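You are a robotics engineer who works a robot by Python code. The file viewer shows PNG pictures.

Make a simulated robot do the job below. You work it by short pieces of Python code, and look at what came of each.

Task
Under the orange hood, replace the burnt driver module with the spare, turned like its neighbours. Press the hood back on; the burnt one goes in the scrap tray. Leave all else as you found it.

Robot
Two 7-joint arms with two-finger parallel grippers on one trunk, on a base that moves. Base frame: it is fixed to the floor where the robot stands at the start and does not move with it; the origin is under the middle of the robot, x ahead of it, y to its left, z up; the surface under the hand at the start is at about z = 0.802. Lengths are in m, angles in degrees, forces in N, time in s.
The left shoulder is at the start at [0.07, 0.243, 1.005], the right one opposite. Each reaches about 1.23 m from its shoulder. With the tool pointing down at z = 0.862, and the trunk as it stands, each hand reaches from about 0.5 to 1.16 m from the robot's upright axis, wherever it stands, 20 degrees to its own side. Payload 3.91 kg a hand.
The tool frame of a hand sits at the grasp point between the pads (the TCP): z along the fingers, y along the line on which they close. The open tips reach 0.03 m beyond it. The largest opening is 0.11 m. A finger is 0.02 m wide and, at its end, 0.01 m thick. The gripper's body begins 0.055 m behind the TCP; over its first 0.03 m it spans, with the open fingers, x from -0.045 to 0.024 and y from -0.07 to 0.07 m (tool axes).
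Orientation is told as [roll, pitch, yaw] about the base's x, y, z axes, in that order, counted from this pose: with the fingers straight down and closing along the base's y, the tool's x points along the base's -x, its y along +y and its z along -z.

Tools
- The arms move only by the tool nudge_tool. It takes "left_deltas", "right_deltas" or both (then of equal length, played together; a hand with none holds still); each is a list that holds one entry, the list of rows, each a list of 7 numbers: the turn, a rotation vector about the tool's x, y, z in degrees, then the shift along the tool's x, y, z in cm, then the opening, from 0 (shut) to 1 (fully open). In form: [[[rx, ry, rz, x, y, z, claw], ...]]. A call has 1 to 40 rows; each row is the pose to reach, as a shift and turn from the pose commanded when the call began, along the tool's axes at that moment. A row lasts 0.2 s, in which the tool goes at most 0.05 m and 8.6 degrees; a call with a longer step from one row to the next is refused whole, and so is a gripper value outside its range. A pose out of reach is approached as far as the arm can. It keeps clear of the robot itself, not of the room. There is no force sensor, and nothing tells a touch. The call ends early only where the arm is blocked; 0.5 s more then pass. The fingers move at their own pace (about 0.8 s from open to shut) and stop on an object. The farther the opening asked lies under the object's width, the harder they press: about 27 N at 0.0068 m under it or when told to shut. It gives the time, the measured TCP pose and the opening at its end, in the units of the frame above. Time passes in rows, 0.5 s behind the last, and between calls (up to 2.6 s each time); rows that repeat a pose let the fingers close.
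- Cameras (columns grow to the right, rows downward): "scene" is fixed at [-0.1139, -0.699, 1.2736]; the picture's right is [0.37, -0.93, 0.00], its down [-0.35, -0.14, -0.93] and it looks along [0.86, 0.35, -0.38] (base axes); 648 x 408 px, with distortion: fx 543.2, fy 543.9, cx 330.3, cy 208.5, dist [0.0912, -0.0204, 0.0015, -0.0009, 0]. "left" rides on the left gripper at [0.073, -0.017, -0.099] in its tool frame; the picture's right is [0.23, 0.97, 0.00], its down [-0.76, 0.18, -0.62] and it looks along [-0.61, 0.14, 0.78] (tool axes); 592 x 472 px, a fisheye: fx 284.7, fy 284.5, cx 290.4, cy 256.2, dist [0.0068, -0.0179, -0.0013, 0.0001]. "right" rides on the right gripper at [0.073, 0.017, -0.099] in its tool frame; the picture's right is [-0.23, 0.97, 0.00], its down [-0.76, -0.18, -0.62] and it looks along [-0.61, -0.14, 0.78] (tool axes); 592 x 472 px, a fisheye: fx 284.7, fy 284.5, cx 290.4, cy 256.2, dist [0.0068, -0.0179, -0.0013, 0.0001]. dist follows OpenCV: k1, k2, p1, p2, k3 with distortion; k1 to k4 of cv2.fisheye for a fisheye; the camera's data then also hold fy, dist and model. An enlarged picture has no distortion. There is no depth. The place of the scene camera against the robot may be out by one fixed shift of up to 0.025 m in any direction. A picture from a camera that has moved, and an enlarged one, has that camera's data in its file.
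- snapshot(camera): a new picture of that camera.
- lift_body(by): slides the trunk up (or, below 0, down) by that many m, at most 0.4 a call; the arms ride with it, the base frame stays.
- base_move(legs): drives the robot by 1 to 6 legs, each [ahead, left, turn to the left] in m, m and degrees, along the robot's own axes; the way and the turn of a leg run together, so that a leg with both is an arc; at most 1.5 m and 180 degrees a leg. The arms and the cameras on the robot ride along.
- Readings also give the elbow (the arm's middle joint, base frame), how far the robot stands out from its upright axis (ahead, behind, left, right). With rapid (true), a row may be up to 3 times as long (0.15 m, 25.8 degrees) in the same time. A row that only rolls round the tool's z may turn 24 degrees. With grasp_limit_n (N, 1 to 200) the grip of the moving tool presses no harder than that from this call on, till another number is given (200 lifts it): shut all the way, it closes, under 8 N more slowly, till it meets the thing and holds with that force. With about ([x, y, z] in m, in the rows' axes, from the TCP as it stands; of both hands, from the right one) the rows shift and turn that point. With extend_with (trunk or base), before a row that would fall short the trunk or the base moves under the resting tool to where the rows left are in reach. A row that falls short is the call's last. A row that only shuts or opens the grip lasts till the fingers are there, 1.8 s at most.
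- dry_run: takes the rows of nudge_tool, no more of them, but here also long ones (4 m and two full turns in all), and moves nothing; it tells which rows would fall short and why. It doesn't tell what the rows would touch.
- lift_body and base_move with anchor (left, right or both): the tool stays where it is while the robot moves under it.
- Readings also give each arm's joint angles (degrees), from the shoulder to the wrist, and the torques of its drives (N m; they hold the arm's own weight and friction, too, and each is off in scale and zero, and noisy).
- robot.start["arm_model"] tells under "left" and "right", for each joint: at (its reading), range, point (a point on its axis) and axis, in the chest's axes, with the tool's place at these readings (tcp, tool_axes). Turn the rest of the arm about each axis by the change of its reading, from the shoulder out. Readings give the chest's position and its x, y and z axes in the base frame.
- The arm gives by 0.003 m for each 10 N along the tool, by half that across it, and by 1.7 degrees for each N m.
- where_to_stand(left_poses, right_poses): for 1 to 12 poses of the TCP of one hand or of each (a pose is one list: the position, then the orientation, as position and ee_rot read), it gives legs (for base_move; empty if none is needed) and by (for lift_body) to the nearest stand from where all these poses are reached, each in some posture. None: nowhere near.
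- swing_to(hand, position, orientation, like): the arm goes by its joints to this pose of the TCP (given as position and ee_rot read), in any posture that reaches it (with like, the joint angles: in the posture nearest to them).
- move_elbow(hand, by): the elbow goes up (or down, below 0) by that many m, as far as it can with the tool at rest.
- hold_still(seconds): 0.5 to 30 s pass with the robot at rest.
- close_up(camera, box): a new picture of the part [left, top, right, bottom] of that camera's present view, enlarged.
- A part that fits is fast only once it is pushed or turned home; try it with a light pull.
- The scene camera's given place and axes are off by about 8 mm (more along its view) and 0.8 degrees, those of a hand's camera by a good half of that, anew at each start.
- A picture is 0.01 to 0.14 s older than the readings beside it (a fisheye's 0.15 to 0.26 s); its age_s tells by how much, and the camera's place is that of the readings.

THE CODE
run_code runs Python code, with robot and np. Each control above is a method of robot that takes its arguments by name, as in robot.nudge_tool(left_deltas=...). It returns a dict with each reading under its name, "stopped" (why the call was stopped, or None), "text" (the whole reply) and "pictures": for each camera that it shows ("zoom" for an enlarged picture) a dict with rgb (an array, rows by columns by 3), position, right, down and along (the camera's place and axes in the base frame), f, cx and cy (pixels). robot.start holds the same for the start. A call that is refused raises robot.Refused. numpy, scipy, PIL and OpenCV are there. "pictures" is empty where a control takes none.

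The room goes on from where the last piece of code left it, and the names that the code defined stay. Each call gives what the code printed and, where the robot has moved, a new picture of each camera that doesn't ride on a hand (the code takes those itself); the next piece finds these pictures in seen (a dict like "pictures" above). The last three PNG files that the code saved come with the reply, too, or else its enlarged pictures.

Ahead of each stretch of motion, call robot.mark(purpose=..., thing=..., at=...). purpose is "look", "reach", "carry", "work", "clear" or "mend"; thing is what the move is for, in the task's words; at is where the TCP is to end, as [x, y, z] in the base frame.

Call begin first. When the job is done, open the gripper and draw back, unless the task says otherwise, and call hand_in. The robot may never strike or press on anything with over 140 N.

Request:
begin()

```text
The code runs in /workdir/runs/start0.
t: 0.0
left_position: [0.8426, -0.0669, 1.0319]
left_ee_rot: [0.0, 0.2, -0.1]
left_opening: 0.1098
left_joint angles: [96.8, 15.4, -75.1, 78.7, -86.9, 107.2, -115.4]
left_joint torques: [63.68, 6.31, 19.71, -1.7, -0.03, -0.11, 1.04]
left_elbow: [0.5973, 0.3495, 1.0789]
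right_position: [0.5151, -0.6931, 1.0259]
right_ee_rot: [0.0, -0.1, -0.1]
right_opening: 0.1099
right_joint angles: [-59.5, 85.6, 86.6, 109.8, 97.1, -115.8, 17.0]
right_joint torques: [14.54, 21.53, 17.91, -2.3, 0.21, -0.12, 0.03]
right_elbow: [0.0681, -0.7847, 1.0003]
trunk travel left (down, up): [-0.45, 0.49]
robot x, y, heading: [-0.0015, -0.0013, -0.1]
stands out: [0.903, 0.27, 0.438, 0.863]
chest position: [0.0073, -0.0061, 1.0038]
chest axes: [[1.0, 0.0, -0.0082], [0.0, 1.0, 0.0047], [0.0082, -0.0047, 1.0]]
at 0 s; pictures: scene
```

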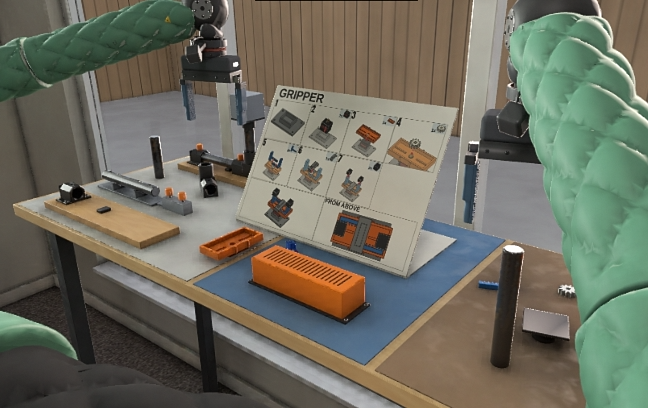

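```python
from PIL import Image
import cv2, json
print(robot.start.keys())
print(robot.start['arm_model'])
def save(p,name,scale=1):
    im=Image.fromarray(p['rgb'])
    if scale!=1: im=im.resize((int(im.width*scale),int(im.height*scale)),Image.LANCZOS)
    im.save(name)
rl=robot.snapshot(camera='left'); rr=robot.snapshot(camera='right'); rs=robot.snapshot(camera='scene')
print(rl['text'])
for r in (rl,rr,rs):
    for k,p in r['pictures'].items(): print(k,{a:b for a,b in p.items() if a!='rgb'})
save(rl['pictures']['left'],'l.png',1.6);save(rr['pictures']['right'],'r.png',1.6);save(rs['pictures']['scene'],'s.png',2)
```

```text
dict_keys(['stopped', 'text', 't', 'left_position', 'left_ee_rot', 'left_opening', 'left_joint angles', 'left_joint torques', 'left_elbow', 'right_position', 'right_ee_rot', 'right_opening', 'right_joint angles', 'right_joint torques', 'right_elbow', 'trunk travel left (down, up)', 'robot x, y, heading', 'stands out', 'chest position', 'chest axes', 'pictures', 'arm_model'])
{'left': {'at': [96.81, 15.4, -75.15, 78.68, -86.93, 107.22, -115.44], 'range': [[-66.0, 170.0], [-23.0, 147.0], [-147.0, 147.0], [2.0, 144.0], [-164.0, 164.0], [-115.0, 115.0], [-172.0, 172.0]], 'point': [[0.0618, 0.1606, 0.0005], [0.0618, 0.2472, 0.0001], [0.217, 0.2904, 0.0197], [0.5872, 0.3566, 0.0763], [0.6852, 0.2357, 0.128], [0.8229, -0.0563, 0.233], [0.8237, -0.0568, 0.178]], 'axis': [[0.0, -1.0, 0.0047], [-0.1267, 0.0047, 0.9919], [-0.9563, -0.2662, -0.1209], [0.19, -0.2516, -0.949], [-0.4056, 0.8602, -0.3093], [0.903, 0.4295, 0.0105], [-0.0154, 0.0081, 0.9998]], 'slides': [False, False, False, False, False, False, False], 'tcp': [0.8258, -0.0579, 0.043], 'tool_axes': [[-0.9999, 0.0, -0.0154], [0.0002, 1.0, -0.0081], [0.0154, -0.0081, -0.9998]]}, 'right': {'at': [-59.48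, 85.57, 86.57, 109.82, 97.06, -115.8, 17.02], 'range': [[-66.0, 170.0], [-23.0, 147.0], [-147.0, 147.0], [2.0, 144.0], [-164.0, 164.0], [-115.0, 115.0], [-172.0, 172.0]], 'point': [[0.0618, -0.1512, 0.002], [0.0618, -0.2378, 0.0024], [0.051, -0.3996, -0.0033], [0.0588, -0.7798, 0.0005], [0.204, -0.7729, 0.0763], [0.494, -0.682, 0.2278], [0.4948, -0.6825, 0.1728]], 'axis': [[0.0, -1.0, 0.0047], [-0.5149, 0.004, 0.8573], [-0.0662, -0.9972, -0.0351], [-0.4628, -0.0005, 0.8865], [0.8541, 0.2676, 0.446], [0.2925, -0.9562, 0.0136], [0.0155, -0.0095, -0.9998]], 'slides': [False, False, False, False, False, False, False], 'tcp': [0.4969, -0.6838, 0.0378], 'tool_axes': [[-0.9999, 0.0, -0.0155], [0.0002, 1.0, -0.0095], [0.0155, -0.0095, -0.9998]]}}
taken
left {'position': array([ 0.7698, -0.0845,  1.1317]), 'right': array([-0.2265,  0.9741,  0.0021]), 'down': array([0.7622, 0.1758, 0.6231]), 'along': array([ 0.6065,  0.1427, -0.7822]), 'f': 284.7, 'cx': 290.4, 'cy': 256.2, 'fy': 284.5, 'dist': array([ 0.0068, -0.0179, -0.0013,  0.0001]), 'model': 'fisheye', 'age_s': 0.24}
right {'position': array([ 0.4398, -0.6755,  1.125 ]), 'right': array([ 2.263e-01,  9.740e-01, -9.000e-04]), 'down': array([ 0.7622, -0.1765,  0.6229]), 'along': array([ 0.6066, -0.1416, -0.7823]), 'f': 284.7, 'cx': 290.4, 'cy': 256.2, 'fy': 284.5, 'dist': array([ 0.0068, -0.0179, -0.0013,  0.0001]), 'model': 'fisheye', 'age_s': 0.212}
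scene {'position': array([-0.1139, -0.699 ,  1.2736]), 'right': array([ 0.3727, -0.9279,  0.    ]), 'down': array([-0.3501, -0.1406, -0.9261]), 'along': array([ 0.8594,  0.3452, -0.3772]), 'f': 543.2, 'cx': 330.3, 'cy': 208.5, 'fy': 543.9, 'dist': array([ 0.0912, -0.0204,  0.0015, -0.0009,  0.    ]), 'model': 'radial', 'age_s': 0.1}
at 0 s; pictures: l.png, r.png, s.png
```

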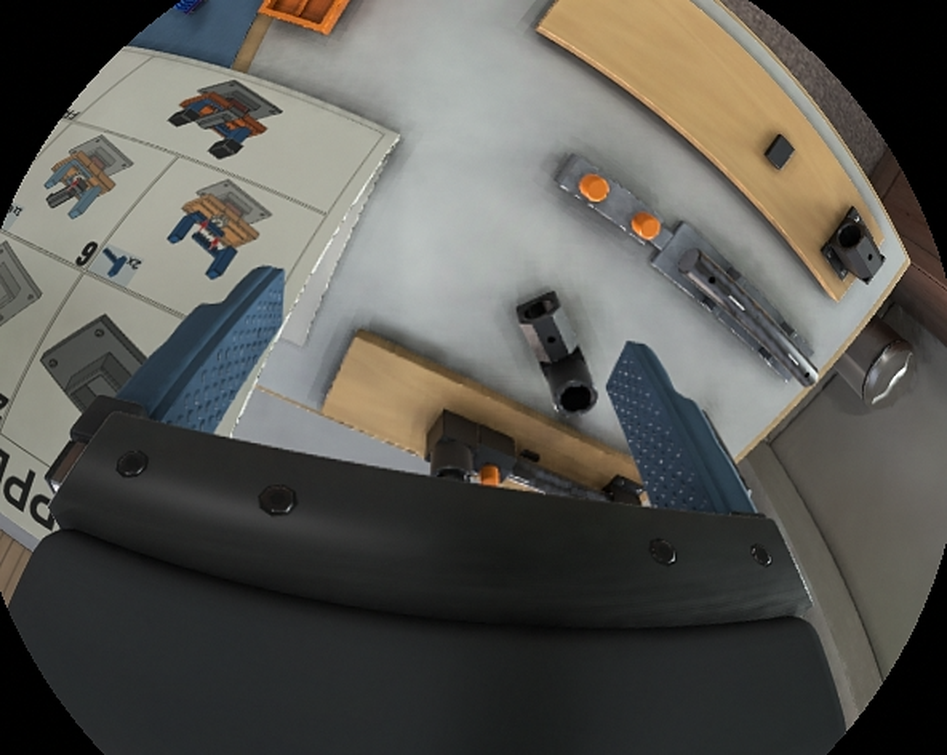

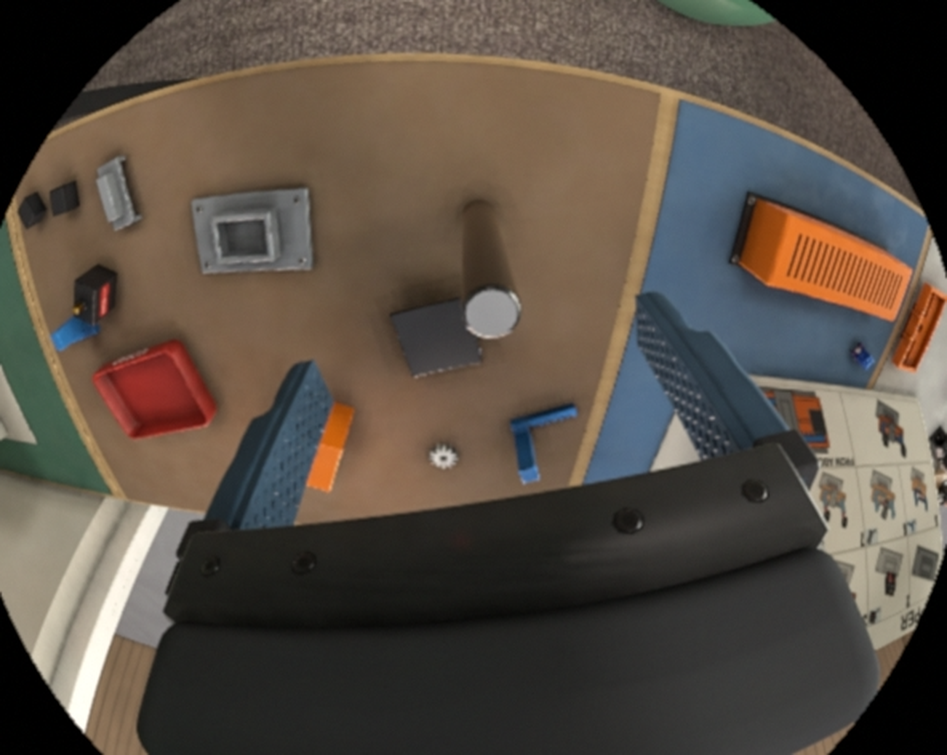

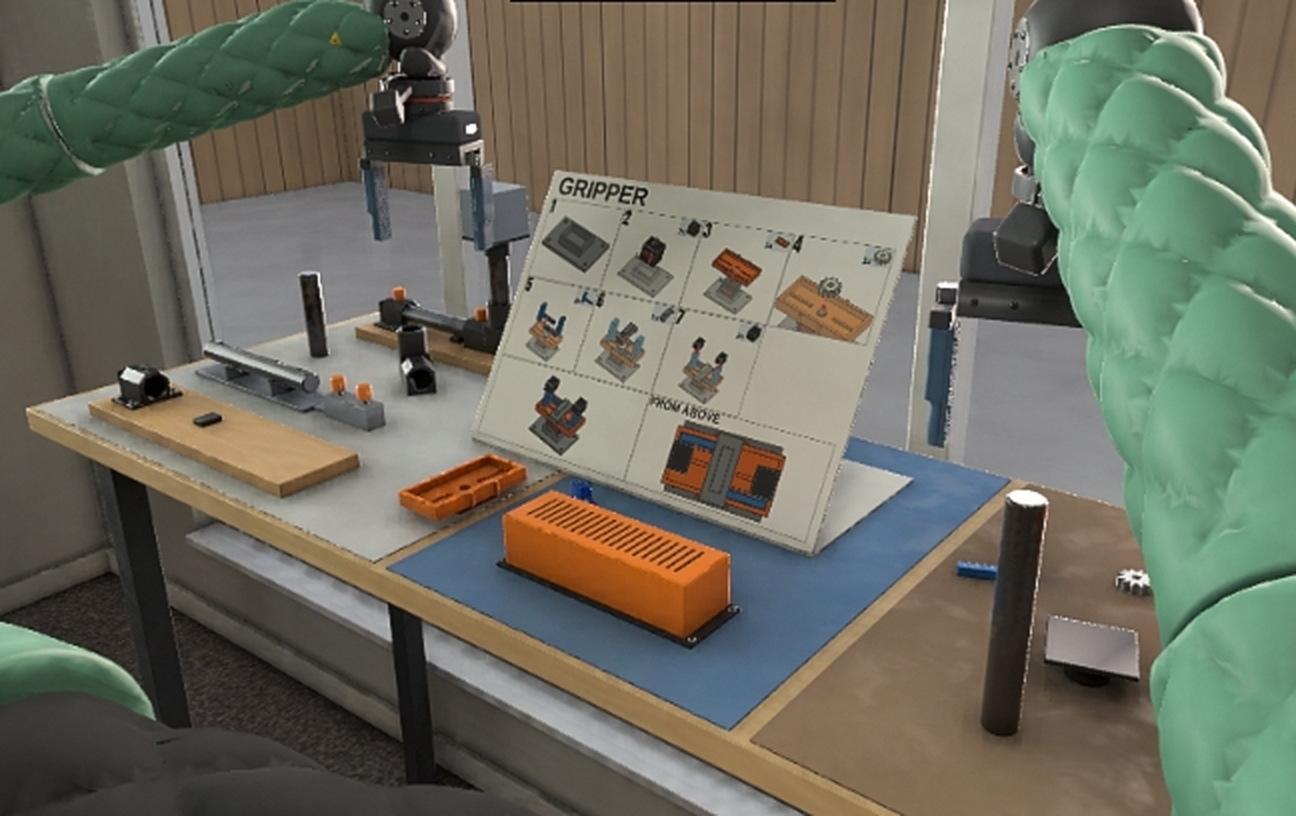

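```python
def zoom(cam,box,name=None):
    r=robot.close_up(camera=cam,box=box); p=r['pictures']['zoom']
    if name: save(p,name)
    return p
z1=zoom('scene',[235,225,385,335],'a.png')
z2=zoom('right',[45,195,150,290],'b.png')
z3=zoom('right',[445,105,592,250],'c.png')
print({a:b for a,b in z1.items() if a!='rgb'},z1['rgb'].shape)
print({a:b for a,b in z2.items() if a!='rgb'},z2['rgb'].shape)
```

```text
{'position': array([-0.1139, -0.699 ,  1.2736]), 'right': array([ 0.3727, -0.9279,  0.    ]), 'down': array([-0.3501, -0.1406, -0.9261]), 'along': array([ 0.8594,  0.3452, -0.3772]), 'f': 2043.4, 'cx': 399.8, 'cy': -61.8, 'age_s': 0.1} (411, 648, 3)
{'position': array([ 0.4398, -0.6755,  1.125 ]), 'right': array([ 2.263e-01,  9.740e-01, -9.000e-04]), 'down': array([ 0.7622, -0.1765,  0.6229]), 'along': array([ 0.6066, -0.1416, -0.7823]), 'f': 882.5, 'cx': 1066.2, 'cy': 356.7, 'age_s': 0.212} (592, 592, 3)
at 0 s; pictures: a.png, b.png, c.png
```

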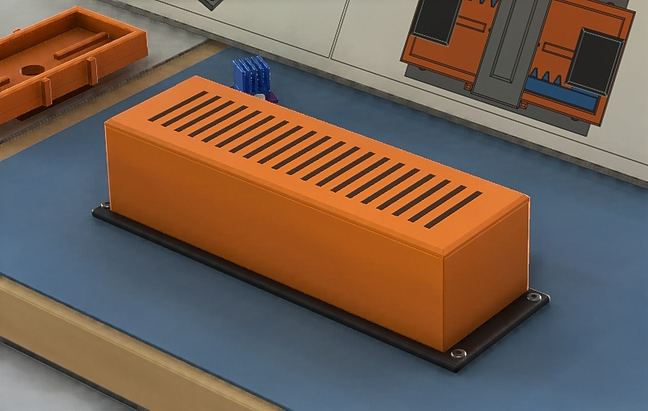

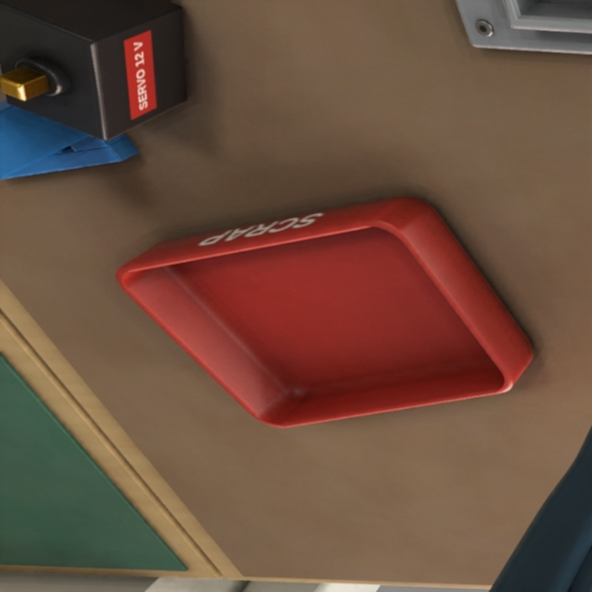

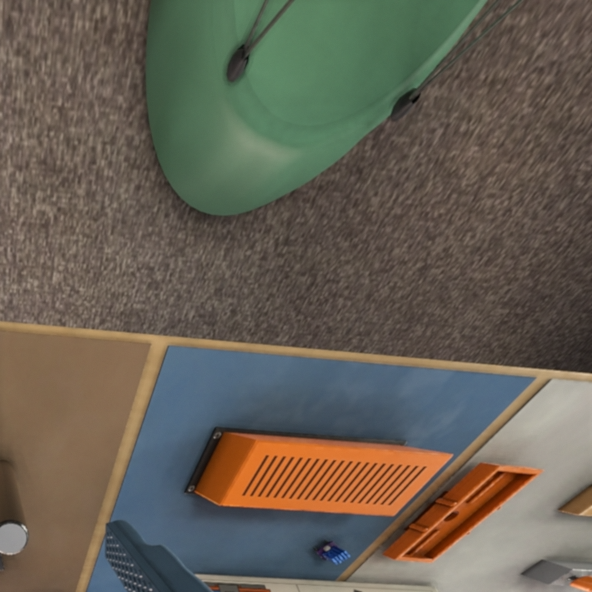

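```python
z4=zoom('scene',[275,232,309,262],'a.png')
z5=zoom('right',[525,208,553,236],'b.png')
z6=zoom('left',[95,0,155,30],'c.png')
z7=zoom('right',[450,112,582,210])
for z in (z4,z5,z6,z7): print({a:b for a,b in z.items() if a!='rgb'},z['rgb'].shape)
```

```text
{'position': array([-0.1139, -0.699 ,  1.2736]), 'right': array([ 0.3727, -0.9279,  0.    ]), 'down': array([-0.3501, -0.1406, -0.9261]), 'along': array([ 0.8594,  0.3452, -0.3772]), 'f': 7465.0, 'cx': 849.3, 'cy': -322.4, 'age_s': 0.1} (411, 648, 3)
{'position': array([ 0.4398, -0.6755,  1.125 ]), 'right': array([ 2.263e-01,  9.740e-01, -9.000e-04]), 'down': array([ 0.7622, -0.1765,  0.6229]), 'along': array([ 0.6066, -0.1416, -0.7823]), 'f': 2159.6, 'cx': -2356.1, 'cy': 668.3, 'age_s': 0.212} (592, 592, 3)
{'position': array([ 0.7698, -0.0845,  1.1317]), 'right': array([-0.2265,  0.9741,  0.0021]), 'down': array([0.7622, 0.1758, 0.6231]), 'along': array([ 0.6065,  0.1427, -0.7822]), 'f': 408.3, 'cx': 875.5, 'cy': 875.5, 'age_s': 0.24} (592, 592, 3)
{'position': array([ 0.4398, -0.6755,  1.125 ]), 'right': array([ 2.263e-01,  9.740e-01, -9.000e-04]), 'down': array([ 0.7622, -0.1765,  0.6229]), 'along': array([ 0.6066, -0.1416, -0.7823]), 'f': 301.9, 'cx': -55.6, 'cy': 647.3, 'age_s': 0.212} (592, 592, 3)
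at 0 s; pictures: a.png, b.png, c.png
```

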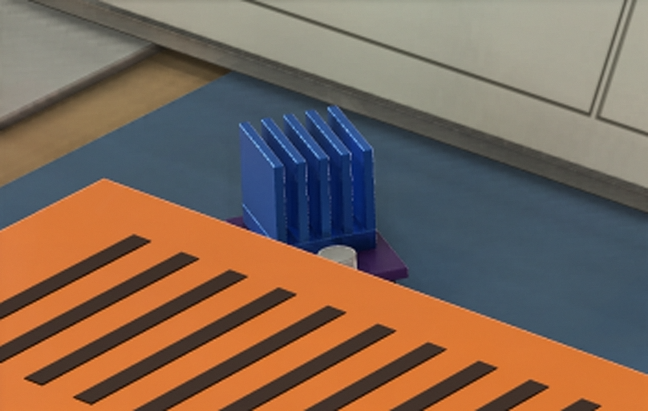

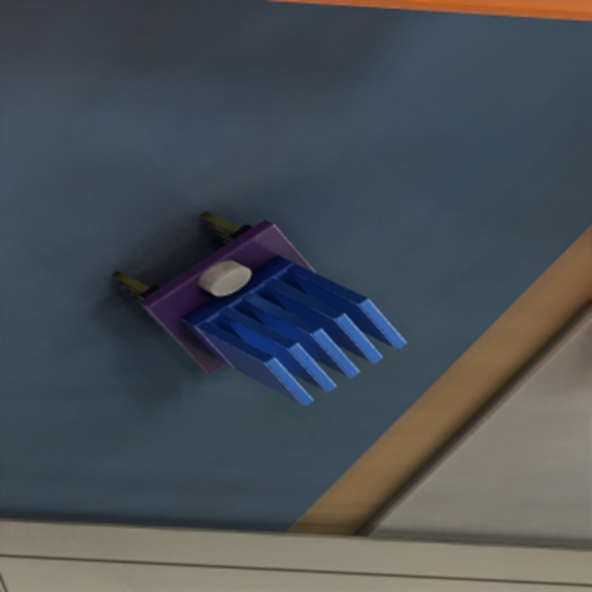

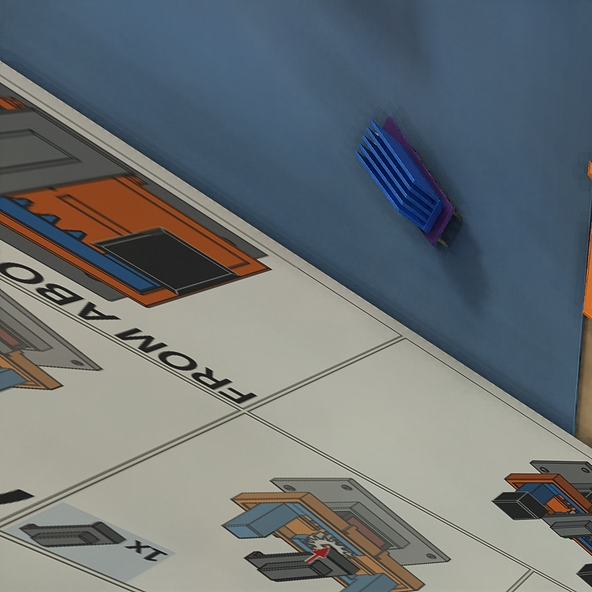

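```python
from scipy.spatial.transform import Rotation as Rot
from scipy.optimize import least_squares
np.set_printoptions(precision=4,suppress=True)
def Rc(p):
    M=np.stack([p['right'],p['down'],p['along']],1); U,_,Vt=np.linalg.svd(M); return U@Vt
def ray(p,u,v):
    m=p.get('model'); K=np.array([[p['f'],0,p['cx']],[0,p.get('fy',p['f']),p['cy']],[0,0,1.]])
    if m=='fisheye':
        x=(u-p['cx'])/K[0,0]; y=(v-p['cy'])/K[1,1]; td=np.hypot(x,y); k=p['dist']; t=td
        for i in range(20): t=td/(1+k[0]*t**2+k[1]*t**4+k[2]*t**6+k[3]*t**8)
        d=np.array([np.sin(t)*x/td,np.sin(t)*y/td,np.cos(t)])
    elif m=='radial':
        q=cv2.undistortPoints(np.array([[[u,v]]],float),K,np.array(p['dist']))[0,0]; d=np.array([q[0],q[1],1])
    else: d=np.array([(u-p['cx'])/p['f'],(v-p['cy'])/p['f'],1])
    d=Rc(p)@d; return np.array(p['position']),d/np.linalg.norm(d)
def proj(p,P):
    P=np.atleast_2d(P); q=(P-p['position'])@Rc(p); m=p.get('model'); f=p['f']; fy=p.get('fy',f)
    if m=='fisheye':
        r=np.hypot(q[:,0],q[:,1]); t=np.arctan2(r,q[:,2]); k=p['dist']; td=t*(1+k[0]*t**2+k[1]*t**4+k[2]*t**6+k[3]*t**8)
        x=q[:,0]/r*td; y=q[:,1]/r*td
    elif m=='radial':
        x=q[:,0]/q[:,2]; y=q[:,1]/q[:,2]; k1,k2,p1,p2,k3=p['dist']; r2=x*x+y*y; s=1+k1*r2+k2*r2**2
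        x,y=x*s+2*p1*x*y+p2*(r2+2*x*x), y*s+p1*(r2+2*y*y)+2*p2*x*y
    else: x=q[:,0]/q[:,2]; y=q[:,1]/q[:,2]
    return np.stack([f*x+p['cx'],fy*y+p['cy']],1)
def onz(p,u,v,z):
    o,d=ray(p,u,v); return o+d*(z-o[2])/d[2]
def tri(*obs):
    A=np.zeros((3,3));b=np.zeros(3);rs=[ray(*o) for o in obs]
    for o,d in rs: M=np.eye(3)-np.outer(d,d);A+=M;b+=M@o
    P=np.linalg.solve(A,b); return P,[round(float(np.linalg.norm(np.cross(P-o,d))),4) for o,d in rs]
# hood corners: scene zoom z1, right zoom z3
print('top front-right',tri((z1,443,255),(z3,254,437)))
print('top front-left',tri((z1,105,122),(z3,452,455)))
print('top back-right',tri((z1,529,196),(z3,218,505)))
print('top back-left',tri((z1,196,76),(z3,394,516)))
print('screw fr',tri((z1,458,353),(z3,217,435)))
print('screw br',tri((z1,534,296),(z3,191,488)))
print('pot',tri((z4,337,253),(z5,228,279)))
print('fin1 near',tri((z4,284,168),(z5,367,299)),'fin5 near',tri((z4,371,149),(z5,272,358)))
print('fin1 far',tri((z4,243,123),(z5,403,345)),'fin5 far',tri((z4,331,107),(z5,309,404)))
for uv in [(120,272),(420,195),(530,350),(510,388),(275,427)]: print('tray',onz(z2,*uv,0.825))
S0=rs['pictures']['scene'];R0=rr['pictures']['right'];L0=rl['pictures']['left']
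print('post top',tri((S0,513,249),(R0,493/1.6,313/1.6)))
print('mat corner',tri((S0,366,364),(R0,680/1.6,100/1.6)))
for uv in [(473,437),(810,553),(912,481)]: print('sign base',onz(S0,uv[0]/2,uv[1]/2,0.802))
print('sign topleft?', ray(S0,556/2,171/2), ray(S0,917/2,217/2))
```

```text
top front-right (array([ 0.5304, -0.463 ,  0.8564]), [0.0064, 0.0064])
top front-left (array([ 0.5904, -0.2773,  0.8488]), [0.0062, 0.0062])
top back-right (array([ 0.5863, -0.4789,  0.8572]), [0.0058, 0.0058])
top back-left (array([ 0.6446, -0.2947,  0.8506]), [0.0058, 0.0058])
screw fr (array([ 0.5341, -0.4674,  0.8121]), [0.0048, 0.0048])
screw br (array([ 0.5816, -0.4834,  0.8146]), [0.0048, 0.0048])
pot (array([ 0.7018, -0.2997,  0.8143]), [0.0064, 0.0064])
fin1 near (array([ 0.6998, -0.2926,  0.8271]), [0.0058, 0.0058]) fin5 near (array([ 0.7086, -0.3016,  0.8274]), [0.0061, 0.0061])
fin1 far (array([ 0.7121, -0.2804,  0.8259]), [0.0061, 0.0061]) fin5 far (array([ 0.7214, -0.2894,  0.8259]), [0.0061, 0.0061])
tray [ 0.5435 -1.0924  0.825 ]
tray [ 0.5407 -0.951   0.825 ]
tray [ 0.6165 -0.9548  0.825 ]
tray [ 0.6337 -0.9763  0.825 ]
tray [ 0.6302 -1.0973  0.825 ]
post top (array([ 0.5102, -0.6821,  0.9834]), [0.0001, 0.0001])
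mat corner (array([ 0.4543, -0.5244,  0.8088]), [0.0031, 0.0031])
sign base [ 0.8299 -0.098   0.802 ]
sign base [ 0.716  -0.5071  0.802 ]
sign base [ 0.8971 -0.5643  0.802 ]
sign topleft? (array([-0.1139, -0.699 ,  1.2736]), array([ 0.8766,  0.4524, -0.1639])) (array([-0.1139, -0.699 ,  1.2736]), array([ 0.9688,  0.147 , -0.1994]))
at 0 s; pictures: none, as the robot has not moved
```

```python
from scipy.spatial.transform import Slerp
B0=np.diag([-1.,1,-1])
def Rrpy(rpy): return Rot.from_euler('xyz',rpy,degrees=True).as_matrix()@B0
def rpy_of(R): return Rot.from_matrix(R@B0.T).as_euler('xyz',degrees=True)
def Ryaw(y): return Rrpy([0,0,y])
last=robot.start
cmd={h:[np.array(last[h+'_position'],float),Rrpy(last[h+'_ee_rot']),1.0] for h in('left','right')}
def meas(h,r=None):
    r=r or last; return np.array(r[h+'_position'],float),Rrpy(r[h+'_ee_rot'])
def FK(h,q,r=None):
    r=r or last; m=robot.start['arm_model'][h]; T=np.eye(4); pts=[]
    for i in range(7):
        a=np.array(m['axis'][i]);a/=np.linalg.norm(a);p=np.array(m['point'][i]); pts.append(T[:3,:3]@p+T[:3,3])
        Ri=Rot.from_rotvec(a*np.radians(q[i]-m['at'][i])).as_matrix(); Ti=np.eye(4);Ti[:3,:3]=Ri;Ti[:3,3]=p-Ri@p; T=T@Ti
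    pts.append(T[:3,:3]@np.array(m['tcp'])+T[:3,3]); C=np.array(r['chest axes']).T; c=np.array(r['chest position'])
    return np.array(pts)@C.T+c, C@T[:3,:3]@np.array(m['tool_axes']).T
def path(h,wps,v=0.04,w=7.0,n=None,blend=0.3,ease=True):
    """wps: list of (pos,R,open). smooth path through blended corners -> list of poses"""
    W=[tuple(cmd[h])]+[(np.array(p,float),R,o) for p,R,o in wps]
    cost=[max(np.linalg.norm(b[0]-a[0])/v,np.degrees(Rot.from_matrix(a[1].T@b[1]).magnitude())/w,1e-3) for a,b in zip(W,W[1:])]
    s=np.r_[0,np.cumsum(cost)]; tot=s[-1]; P=np.array([x[0] for x in W]); O=np.array([x[2] for x in W]); sl=Slerp(s,Rot.from_matrix([x[1] for x in W]))
    if n is None: n=int(np.ceil(tot+(2 if ease else 0)))
    t=np.arange(1,n+1)/n
    if ease:
        a=min(0.5,2.0/n); vv=1/(1-a); u=np.where(t<a,vv*t*t/2/a,np.where(t>1-a,1-vv*(1-t)**2/2/a,vv*(t-a/2)))
    else: u=t
    out=[]
    for x in u*tot:
        x=min(x,tot); hw=min(blend*3,x,tot-x); xs=np.linspace(x-hw,x+hw,9)
        p=np.array([np.mean(np.interp(xs,s,P[:,k])) for k in range(3)])
        out.append((p,sl(x).as_matrix(),float(np.interp(x,s,O))))
    return out
def rows_of(h,poses):
    p0,R0_,_=cmd[h]
    return [[*map(float,Rot.from_matrix(R0_.T@R).as_rotvec(degrees=True)),*map(float,R0_.T@(p-p0)*100),float(np.clip(o,0,1))] for p,R,o in poses]
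def show(r,hs=('left','right')):
    print('t',r['t'],'stopped',r['stopped'])
    for h in hs: print(h,r[h+'_position'],r[h+'_ee_rot'],'open',r[h+'_opening'],'\n  q',r[h+'_joint angles'],'elbow',r[h+'_elbow'],'\n  tau',r[h+'_joint torques'],'\n  cmd',cmd[h][0],rpy_of(cmd[h][1]))
def go(left=None,right=None,**kw):
    global last
    d={k:v for k,v in(('left',left),('right',right)) if v is not None}; n=max(len(v) for v in d.values())
    d={k:v+[v[-1]]*(n-len(v)) for k,v in d.items()}
    r=robot.nudge_tool(**{k+'_deltas':[rows_of(k,v)] for k,v in d.items()},**kw); last=r
    for k,v in d.items(): cmd[k]=list(v[-1])
    show(r,d.keys()); 
    if r['stopped']: print(r['text'])
    return r
def dry(h,poses):
    r=robot.dry_run(**{h+'_deltas':[rows_of(h,poses)]}); print(r['text']); return r
for h in('left','right'):
    P,R=FK(h,last[h+'_joint angles']); print(P[-1],rpy_of(R),P[3])
for yaw in(-108,72):
    ps=path('left',[([0.588,-0.378,0.96],Ryaw(yaw),1),([0.588,-0.378,0.845],Ryaw(yaw),1)]); print(len(ps)); r=dry('left',ps); print({k:v for k,v in r.items() if k!='text'})
```

```text
[ 0.8332 -0.0644  1.04  ] [-0.2697 -0.4034  0.0014] [0.5951 0.3501 1.0769]
[ 0.5047 -0.6899  1.0345] [-0.249  -0.4174  0.0397] [ 0.0663 -0.7859  1.0003]
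21
left hand would fall short: row 14, 15, 16, 17, 18, 19, 20, 21 (row 14: joint 7 at its end (1 is at the shoulder); short by 0.02 m and 6.0 degrees; another posture of the arm reaches the last pose; with extend_with the robot looks for a place from which the rows are in reach)
{'stopped': None, 'left hand would fall short': 'row 14, 15, 16, 17, 18, 19, 20, 21 (row 14: joint 7 at its end (1 is at the shoulder); short by 0.02 m and 6.0 degrees; another posture of the arm reaches the last pose; with extend_with the robot looks for a place from which the rows are in reach)', 'pictures': {}}
16
every row is in reach
{'stopped': None, 'every row is in reach': '', 'pictures': {}}
at 0 s; pictures: scene
```

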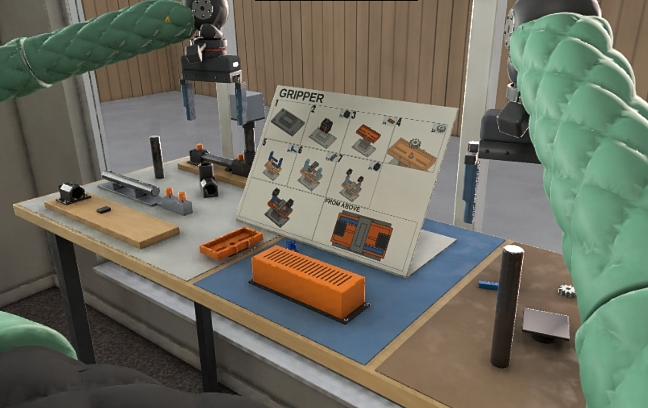

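```python
robot.mark(purpose='reach',thing='orange hood',at=[0.588,-0.378,0.84])
r=go(left=path('left',[([0.66,-0.29,1.0],Ryaw(52),1),([0.588,-0.378,0.93],Ryaw(72),1)]))
def snap(cam,name=None,scale=1.6):
    r=robot.snapshot(camera=cam); p=r['pictures'][cam]; 
    if cam!='scene': p['tcp']=meas(cam,last)
    if name: save(p,name,scale)
    return p
L1=snap('left','l.png',2); print({a:b for a,b in L1.items() if a!='rgb'})
R1=snap('right','r.png')
```

```text
t 3.7 stopped None
left [0.5877, -0.377, 0.9311] [-0.1, -0.1, 72.0] open 0.1098 
  q [102.2, -8.0, -88.5, 87.0, -78.5, 90.2, -12.8] elbow [0.5872, 0.1286, 1.1172] 
  tau [54.02, 13.44, 20.67, -5.4, 0.04, -0.28, 0.98] 
  cmd [ 0.588 -0.378  0.93 ] [ 0.  0. 72.]
{'position': array([ 0.5816, -0.4529,  1.0301]), 'right': array([-0.9963,  0.0851, -0.0013]), 'down': array([0.0658, 0.7788, 0.6238]), 'along': array([ 0.0541,  0.6215, -0.7815]), 'f': 284.7, 'cx': 290.4, 'cy': 256.2, 'fy': 284.5, 'dist': array([ 0.0068, -0.0179, -0.0013,  0.0001]), 'model': 'fisheye', 'age_s': 0.236, 'tcp': (array([ 0.5877, -0.377 ,  0.9311]), array([[-0.309 , -0.9511,  0.0022],
       [-0.9511,  0.309 ,  0.0011],
       [-0.0017, -0.0017, -1.    ]]))}
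at 4 s; pictures: scene, l.png, r.png
```

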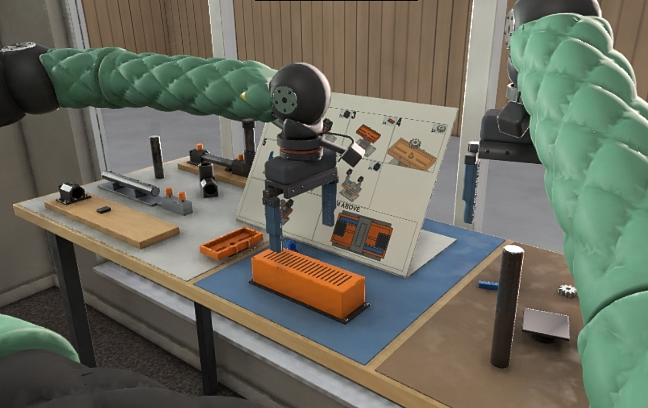

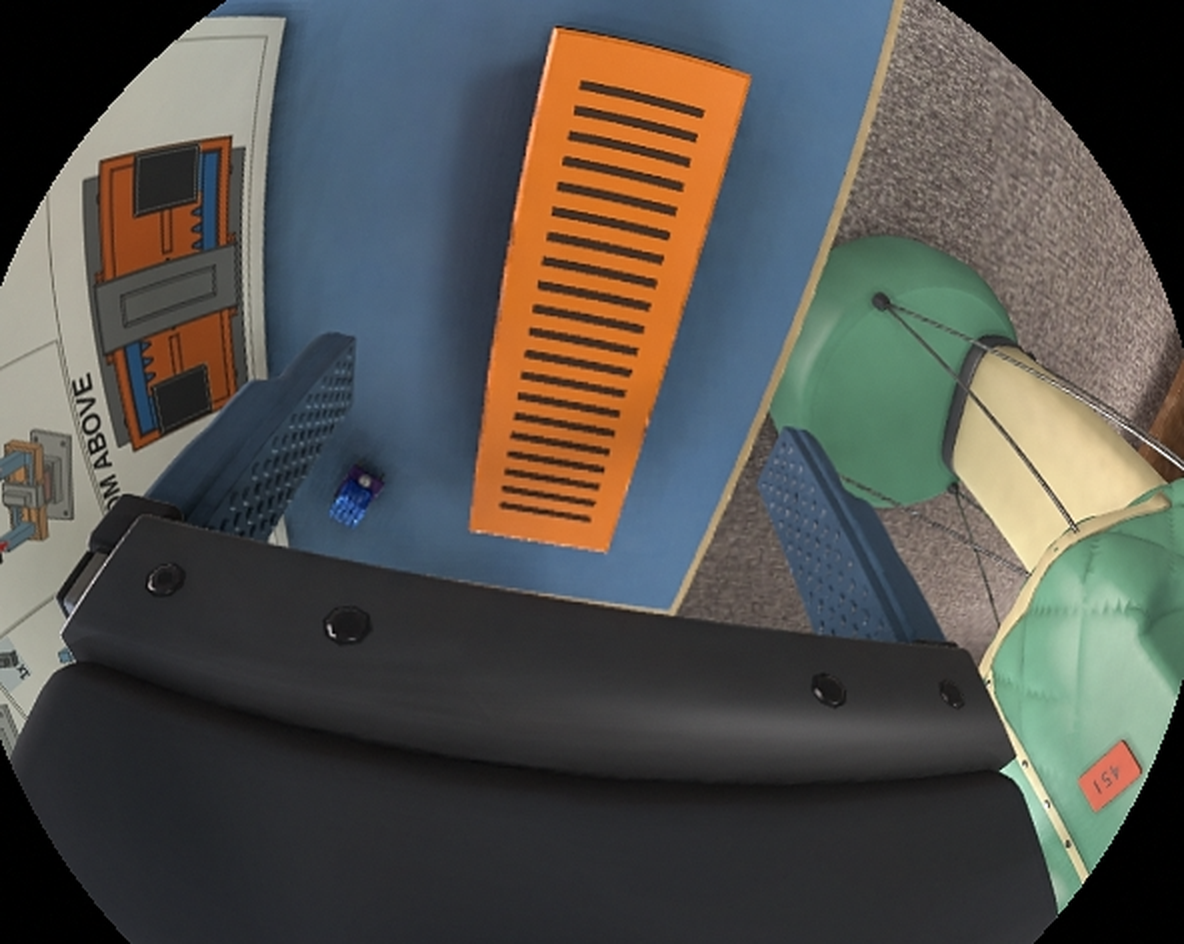

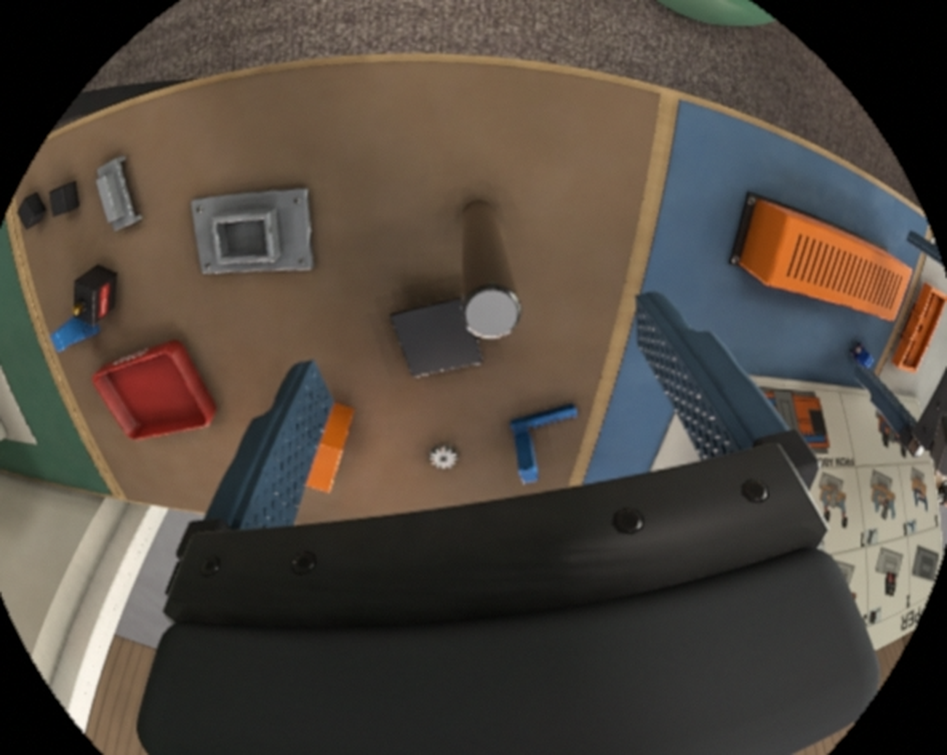

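```python
zl1=zoom('left',[200,0,400,290],'a.png')
zl2=zoom('left',[135,150,205,220],'b.png')
zl3=zoom('left',[360,195,430,265],'c.png')
for z in(0.846,0.850,0.854):
    C=np.array([onz(L1,(u+.5)/2-.5,(v+.5)/2-.5,z) for u,v in[(556,28),(750,72),(608,552),(470,530)]]); print(z,C[:,:2].ravel(),C.mean(0),[np.linalg.norm(C[i]-C[i-1]).round(4) for i in range(4)],np.degrees(np.arctan2(*(C[3]-C[0])[1::-1])),np.degrees(np.arctan2(*(C[2]-C[1])[1::-1])))
```

```text
0.846 [ 0.5863 -0.4876  0.5292 -0.4717  0.5845 -0.2836  0.6428 -0.3012] [ 0.5857 -0.386   0.846 ] [np.float64(0.1948), np.float64(0.0592), np.float64(0.1961), np.float64(0.0608)] 73.13534152136828 73.60580250168236
0.85 [ 0.5862 -0.4868  0.5303 -0.4713  0.5845 -0.2873  0.6415 -0.3045] [ 0.5856 -0.3875  0.85  ] [np.float64(0.1906), np.float64(0.0579), np.float64(0.1918), np.float64(0.0595)] 73.13534152136828 73.60580250168239
0.854 [ 0.5861 -0.4861  0.5315 -0.4709  0.5844 -0.291   0.6401 -0.3077] [ 0.5855 -0.3889  0.854 ] [np.float64(0.1863), np.float64(0.0567), np.float64(0.1875), np.float64(0.0582)] 73.13534152136828 73.60580250168239
at 4 s; pictures: a.png, b.png, c.png
```

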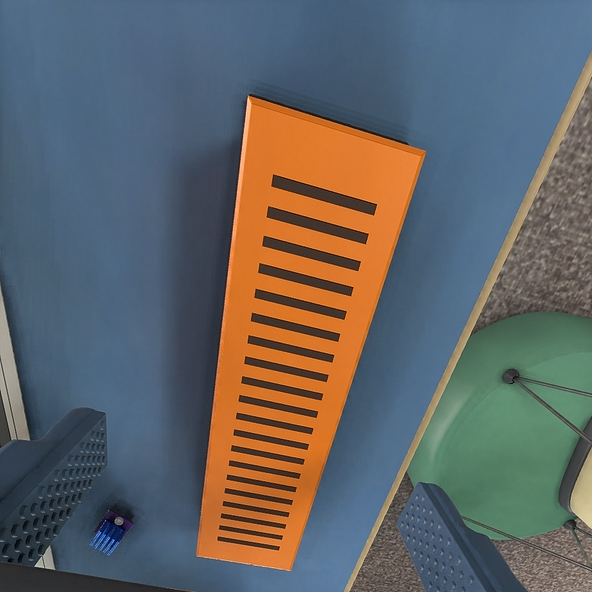

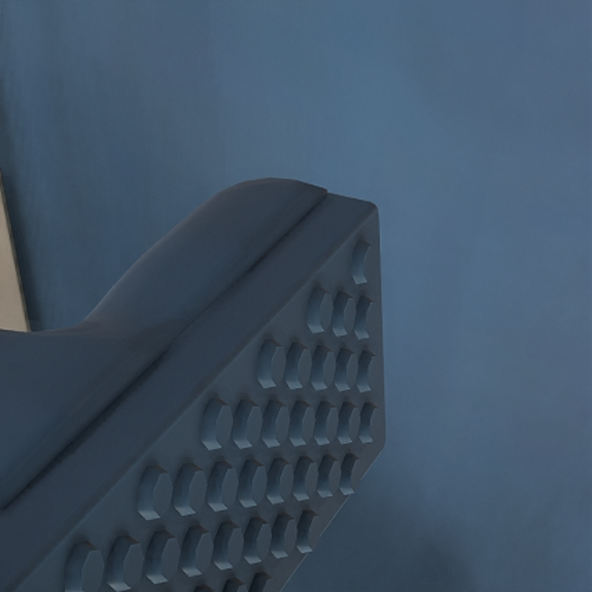

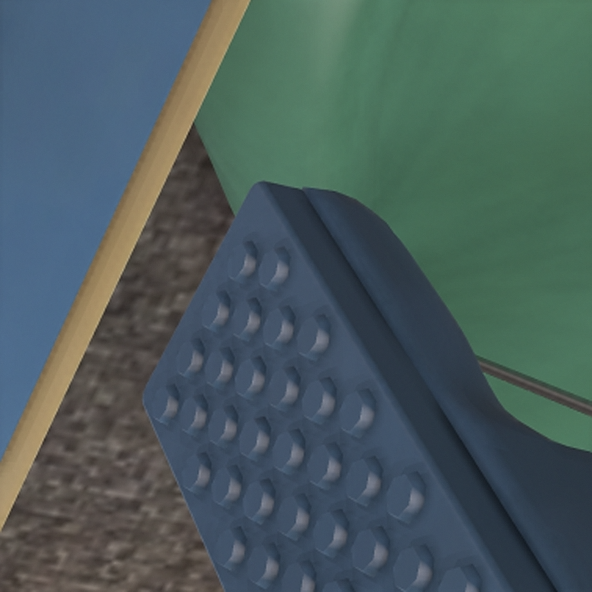

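```python
p,R=L1['tcp']
for z,pts in((zl2,[(0.01,-0.055,0.03),(-0.01,-0.055,0.03)]),(zl3,[(0.01,0.055,0.03),(-0.01,0.055,0.03)])):
    print(proj(z,p+np.array(pts)@R.T), z['f'])
print('cam in tool',R.T@(L1['position']-p), R.T@Rc(L1))
p,R=R1['tcp'];print('cam in tool',R.T@(R1['position']-p), R.T@Rc(R1))
zr2=zoom('right',[150,205,220,275],'b.png')
zr3=zoom('right',[380,165,450,235],'c.png')
for z,pts in((zr2,[(0.01,-0.055,0.03),(-0.01,-0.055,0.03)]),(zr3,[(0.01,0.055,0.03),(-0.01,0.055,0.03)])):
    print(proj(z,p+np.array(pts)@R.T), z['f'])
zl4=zoom('left',[160,226,200,266],'a.png')
```

```text
[[472.5051 297.6474]
 [473.0436 525.0837]] 1783.5
[[253.4337 249.3943]
 [140.4935 457.6675]] 2015.6
cam in tool [ 0.0739 -0.0178 -0.0991] [[ 0.2269 -0.7621 -0.6064]
 [ 0.9739  0.177   0.142 ]
 [-0.0008 -0.6228  0.7824]]
cam in tool [ 0.0752  0.0174 -0.0992] [[-0.2247 -0.763  -0.6061]
 [ 0.9744 -0.1757 -0.1401]
 [ 0.0004 -0.622   0.783 ]]
[[352.9957 183.1713]
 [465.1365 391.6872]] 2035.0
[[ 96.1036 207.7899]
 [ 94.8349 434.7396]] 1801.2
at 4 s; pictures: b.png, c.png, a.png
```

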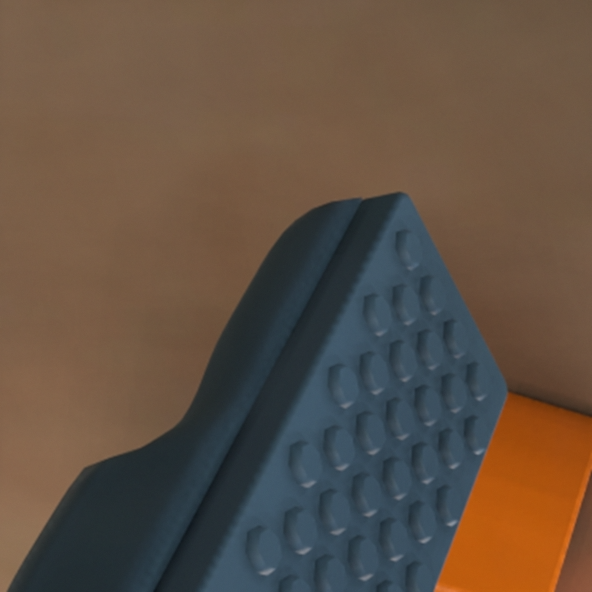

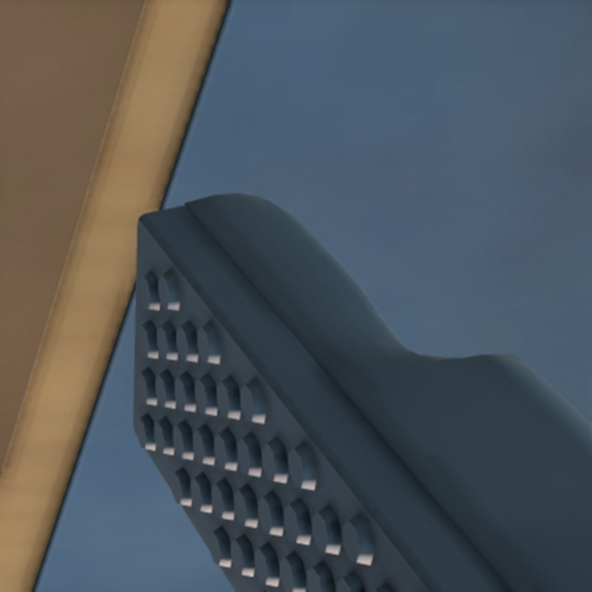

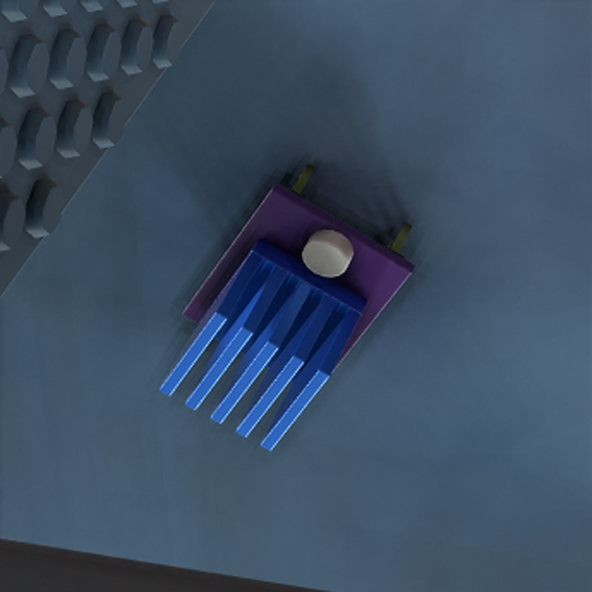

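```python
# views: name -> (camera, tcp pose or None); obs: (view, picture, point, u, v, sigma_px)
views={'S':('scene',None),'L0':('left',meas('left',robot.start)),'R0':('right',meas('right',robot.start)),'L1':('left',L1['tcp'])}
obs=[]
def add(view,pic,d,s=1.5):
    for k,(u,v) in d.items(): obs.append((view,pic,k,u,v,s))
add('L1',zl2,{'F+-':(378,204),'F--':(385,447)},3);add('L1',zl3,{'F++':(260,180),'F-+':(142,400)},3)
add('R0',zr2,{'F+-':(403,191),'F--':(509,392)},3);add('R0',zr3,{'F++':(139,216),'F-+':(134,430)},3)
add('S',z1,{'hfr':(443,257),'hfl':(105,124),'hbr':(529,197),'hbl':(196,77)},2)
add('R0',z3,{'hfr':(253,436),'hfl':(452,455),'hbr':(218,505),'hbl':(394,516)},2)
add('L1',zl1,{'hbr':(248,96),'hfr':(426,151),'hfl':(291,571),'hbl':(197,556)},2)
add('S',z1,{'sfr':(458,353),'sbr':(534,296)},1);add('R0',z3,{'sfr':(217,435),'sbr':(191,488)},1)
add('S',z4,{'pot':(337,253),'f1n':(282,168),'f5n':(371,149),'f1f':(243,123),'f5f':(331,107)},2.5)
add('R0',z5,{'pot':(231,281),'f1n':(367,299),'f5n':(272,358),'f1f':(403,345),'f5f':(309,404)},2.5)
add('L1',zl4,{'pot':(327,256),'f1n':(325,374),'f5n':(222,315),'f1f':(266,448),'f5f':(165,391)},2)
add('S',S0,{'post':(513,249)},1);add('R0',R0,{'post':(493/1.6,313/1.6)},1)
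def corr(pic,e,dv=None):
    q=dict(pic); R=Rc(pic); Rn=R@Rot.from_rotvec(e[3:]).as_matrix(); pos=pic['position']+R@e[:3]
    if dv is not None: pos=pos+dv[:3]; Rn=Rot.from_rotvec(dv[3:]).as_matrix()@Rn
    q['position']=pos; q['right'],q['down'],q['along']=Rn.T; return q
def BA(extra=None,verbose=True):
    global E,PT,DV,FG
    names=sorted({o[2] for o in obs if o[2][0]!='F'}); vn=[v for v in views if views[v][0]!='scene']; cams=['scene','left','right']
    P0=[]
    for n in names:
        oo=[(o[1],o[3],o[4]) for o in obs if o[2]==n]
        P0.append(tri(*oo)[0] if len({o[0] for o in obs if o[2]==n})>1 else onz(*oo[0],0.82))
    x0=np.r_[np.zeros(18+6*len(vn)),0.01,0.055,0.03,np.ravel(P0)]
    def un(x):
        e={c:x[6*i:6*i+6] for i,c in enumerate(cams)}; dv={v:x[18+6*i:24+6*i] for i,v in enumerate(vn)}; k=18+6*len(vn)
        return e,dv,x[k:k+3],dict(zip(names,x[k+3:].reshape(-1,3)))
    def res(x,det=False):
        e,dv,fg,pt=un(x); out=[]; cache={}
        for v,pic,k,u,w,s in obs:
            c,tc=views[v]
            if id(pic) not in cache: cache[id(pic)]=corr(pic,e[c],dv.get(v))
            q=cache[id(pic)]
            if k[0]=='F':
                pl=np.array([fg[0]*(1 if k[1]=='+' else -1),(fg[1]+((float(k[3:])-0.11)/2 if len(k)>3 else 0))*(1 if k[2]=='+' else -1),fg[2]])
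                # finger seen by its own camera: use the stated mount
                Rm=tc[1].T@Rc(pic); q=dict(pic); q['position']=MOUNT[c]; q['right'],q['down'],q['along']=RM[c].T; q=corr(q,e[c]); P=pl
            else: P=pt[k]
            out.append((proj(q,P)[0]-[u,w])/s)
        if det: return out
        pr=[e['scene']/np.r_[[0.015]*3,[0.01]*3],e['left']/np.r_[[0.004]*3,[0.006]*3],e['right']/np.r_[[0.004]*3,[0.006]*3],(fg-[0.01,0.055,0.03])/[0.0005,0.0007,0.0007]]+[d/np.r_[[0.0007]*3,[0.0015]*3] for d in dv.values()]
        if extra: pr.append(extra(pt))
        return np.concatenate(out+pr)
    s=least_squares(res,x0,x_scale=1e-3,loss='soft_l1',f_scale=2); E,DV,FG,PT=un(s.x)
    if verbose:
        for c in cams: print(c,E[c][:3]*1000,np.degrees(E[c][3:]))
        print('fg',FG,'cost',s.cost)
        for v in vn: print(v,DV[v][:3]*1000,np.degrees(DV[v][3:]))
        for o,r in zip(obs,res(s.x,True)):
            if np.abs(r).max()>1.5: print('  big',o[0],o[2],r)
        for n in names: print(n,PT[n])
MOUNT={'left':np.array([0.073,-0.017,-0.099]),'right':np.array([0.073,0.017,-0.099])}
RM={}
for c,pp in(('left',[(L0,views['L0'][1]),(L1,L1['tcp'])]),('right',[(R0,views['R0'][1]),(R1,R1['tcp'])])):
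    RM[c]=Rot.from_matrix([t[1].T@Rc(p) for p,t in pp]).mean().as_matrix(); print([t[1].T@(p['position']-t[0]) for p,t in pp])
print(R1['position'],R1['tcp'][0],R0['position'])
def ex(pt):
    z=[pt[k][2] for k in('hfr','hfl','hbr','hbl')]
    return np.r_[(np.array(z)-np.mean(z))/0.0003,(pt['sfr'][2]-pt['sbr'][2])/0.0003]
BA(ex)
C=np.array([PT[k] for k in('hbr','hfr','hfl','hbl')]); print(C.mean(0),[np.linalg.norm(C[i]-C[i-1]).round(4) for i in range(4)],np.degrees(np.arctan2(*(C[3]-C[0])[1::-1])),np.degrees(np.arctan2(*(C[2]-C[1])[1::-1])))
```

```text
[array([ 0.0731, -0.0177, -0.0995]), array([ 0.0739, -0.0178, -0.0991])]
[array([ 0.0752,  0.0175, -0.0992]), array([ 0.0752,  0.0174, -0.0992])]
[ 0.4399 -0.6755  1.125 ] [ 0.5151 -0.693   1.0258] [ 0.4398 -0.6755  1.125 ]
scene [ 2.8465 14.4885  2.7496] [0.2359 0.0966 0.5106]
left [2.2259 3.3487 7.7471] [ 0.0624  0.0655 -0.0908]
right [-4.3958 -0.9013 -3.3367] [0.23   0.2646 0.1584]
fg [0.0097 0.0555 0.03  ] cost 12.42911381640926
L0 [-0.  0.  0.] [-0.  0. -0.]
R0 [0.0049 0.1018 0.2745] [0.0246 0.0049 0.0093]
L1 [-0.0024 -0.0941 -0.2445] [-0.0143  0.0001 -0.001 ]
f1f [ 0.7058 -0.2854  0.8253]
f1n [ 0.6947 -0.2962  0.8258]
f5f [ 0.7146 -0.2947  0.8253]
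f5n [ 0.7034 -0.3056  0.826 ]
hbl [ 0.6382 -0.2995  0.8491]
hbr [ 0.585  -0.479   0.8491]
hfl [ 0.5828 -0.2834  0.849 ]
hfr [ 0.5289 -0.4625  0.849 ]
post [ 0.5155 -0.6855  0.9665]
pot [ 0.696  -0.304   0.8133]
sbr [ 0.5812 -0.4828  0.8057]
sfr [ 0.5309 -0.4678  0.8057]
[ 0.5837 -0.3811  0.849 ] [np.float64(0.1872), np.float64(0.0585), np.float64(0.187), np.float64(0.0577)] 73.49620232144036 73.24263688585012
at 4 s; pictures: none, as the robot has not moved
```

```python
r=go(left=path('left',[([0.584,-0.3817,0.895],Ryaw(73.4),0.85),([0.584,-0.3817,0.844],Ryaw(73.4),0.68)],v=0.03))
L2=snap('left','l.png',2); print(L2['tcp'][1].T@(L2['position']-L2['tcp'][0]))
zl5=zoom('left',[170,130,410,330],'a.png')
```

```text
t 5.4 stopped None
left [0.5851, -0.38, 0.8447] [0.0, -0.1, 73.6] open 0.0799 
  q [97.7, -8.6, -93.2, 88.2, -82.9, 85.6, -10.1] elbow [0.5946, 0.1242, 1.0719] 
  tau [54.39, 10.31, 21.45, -5.06, 0.12, -0.19, 0.82] 
  cmd [ 0.584  -0.3817  0.844 ] [ 0.   0.  73.4]
[ 0.0731 -0.0178 -0.0975]
at 5 s; pictures: scene, l.png, a.png
```

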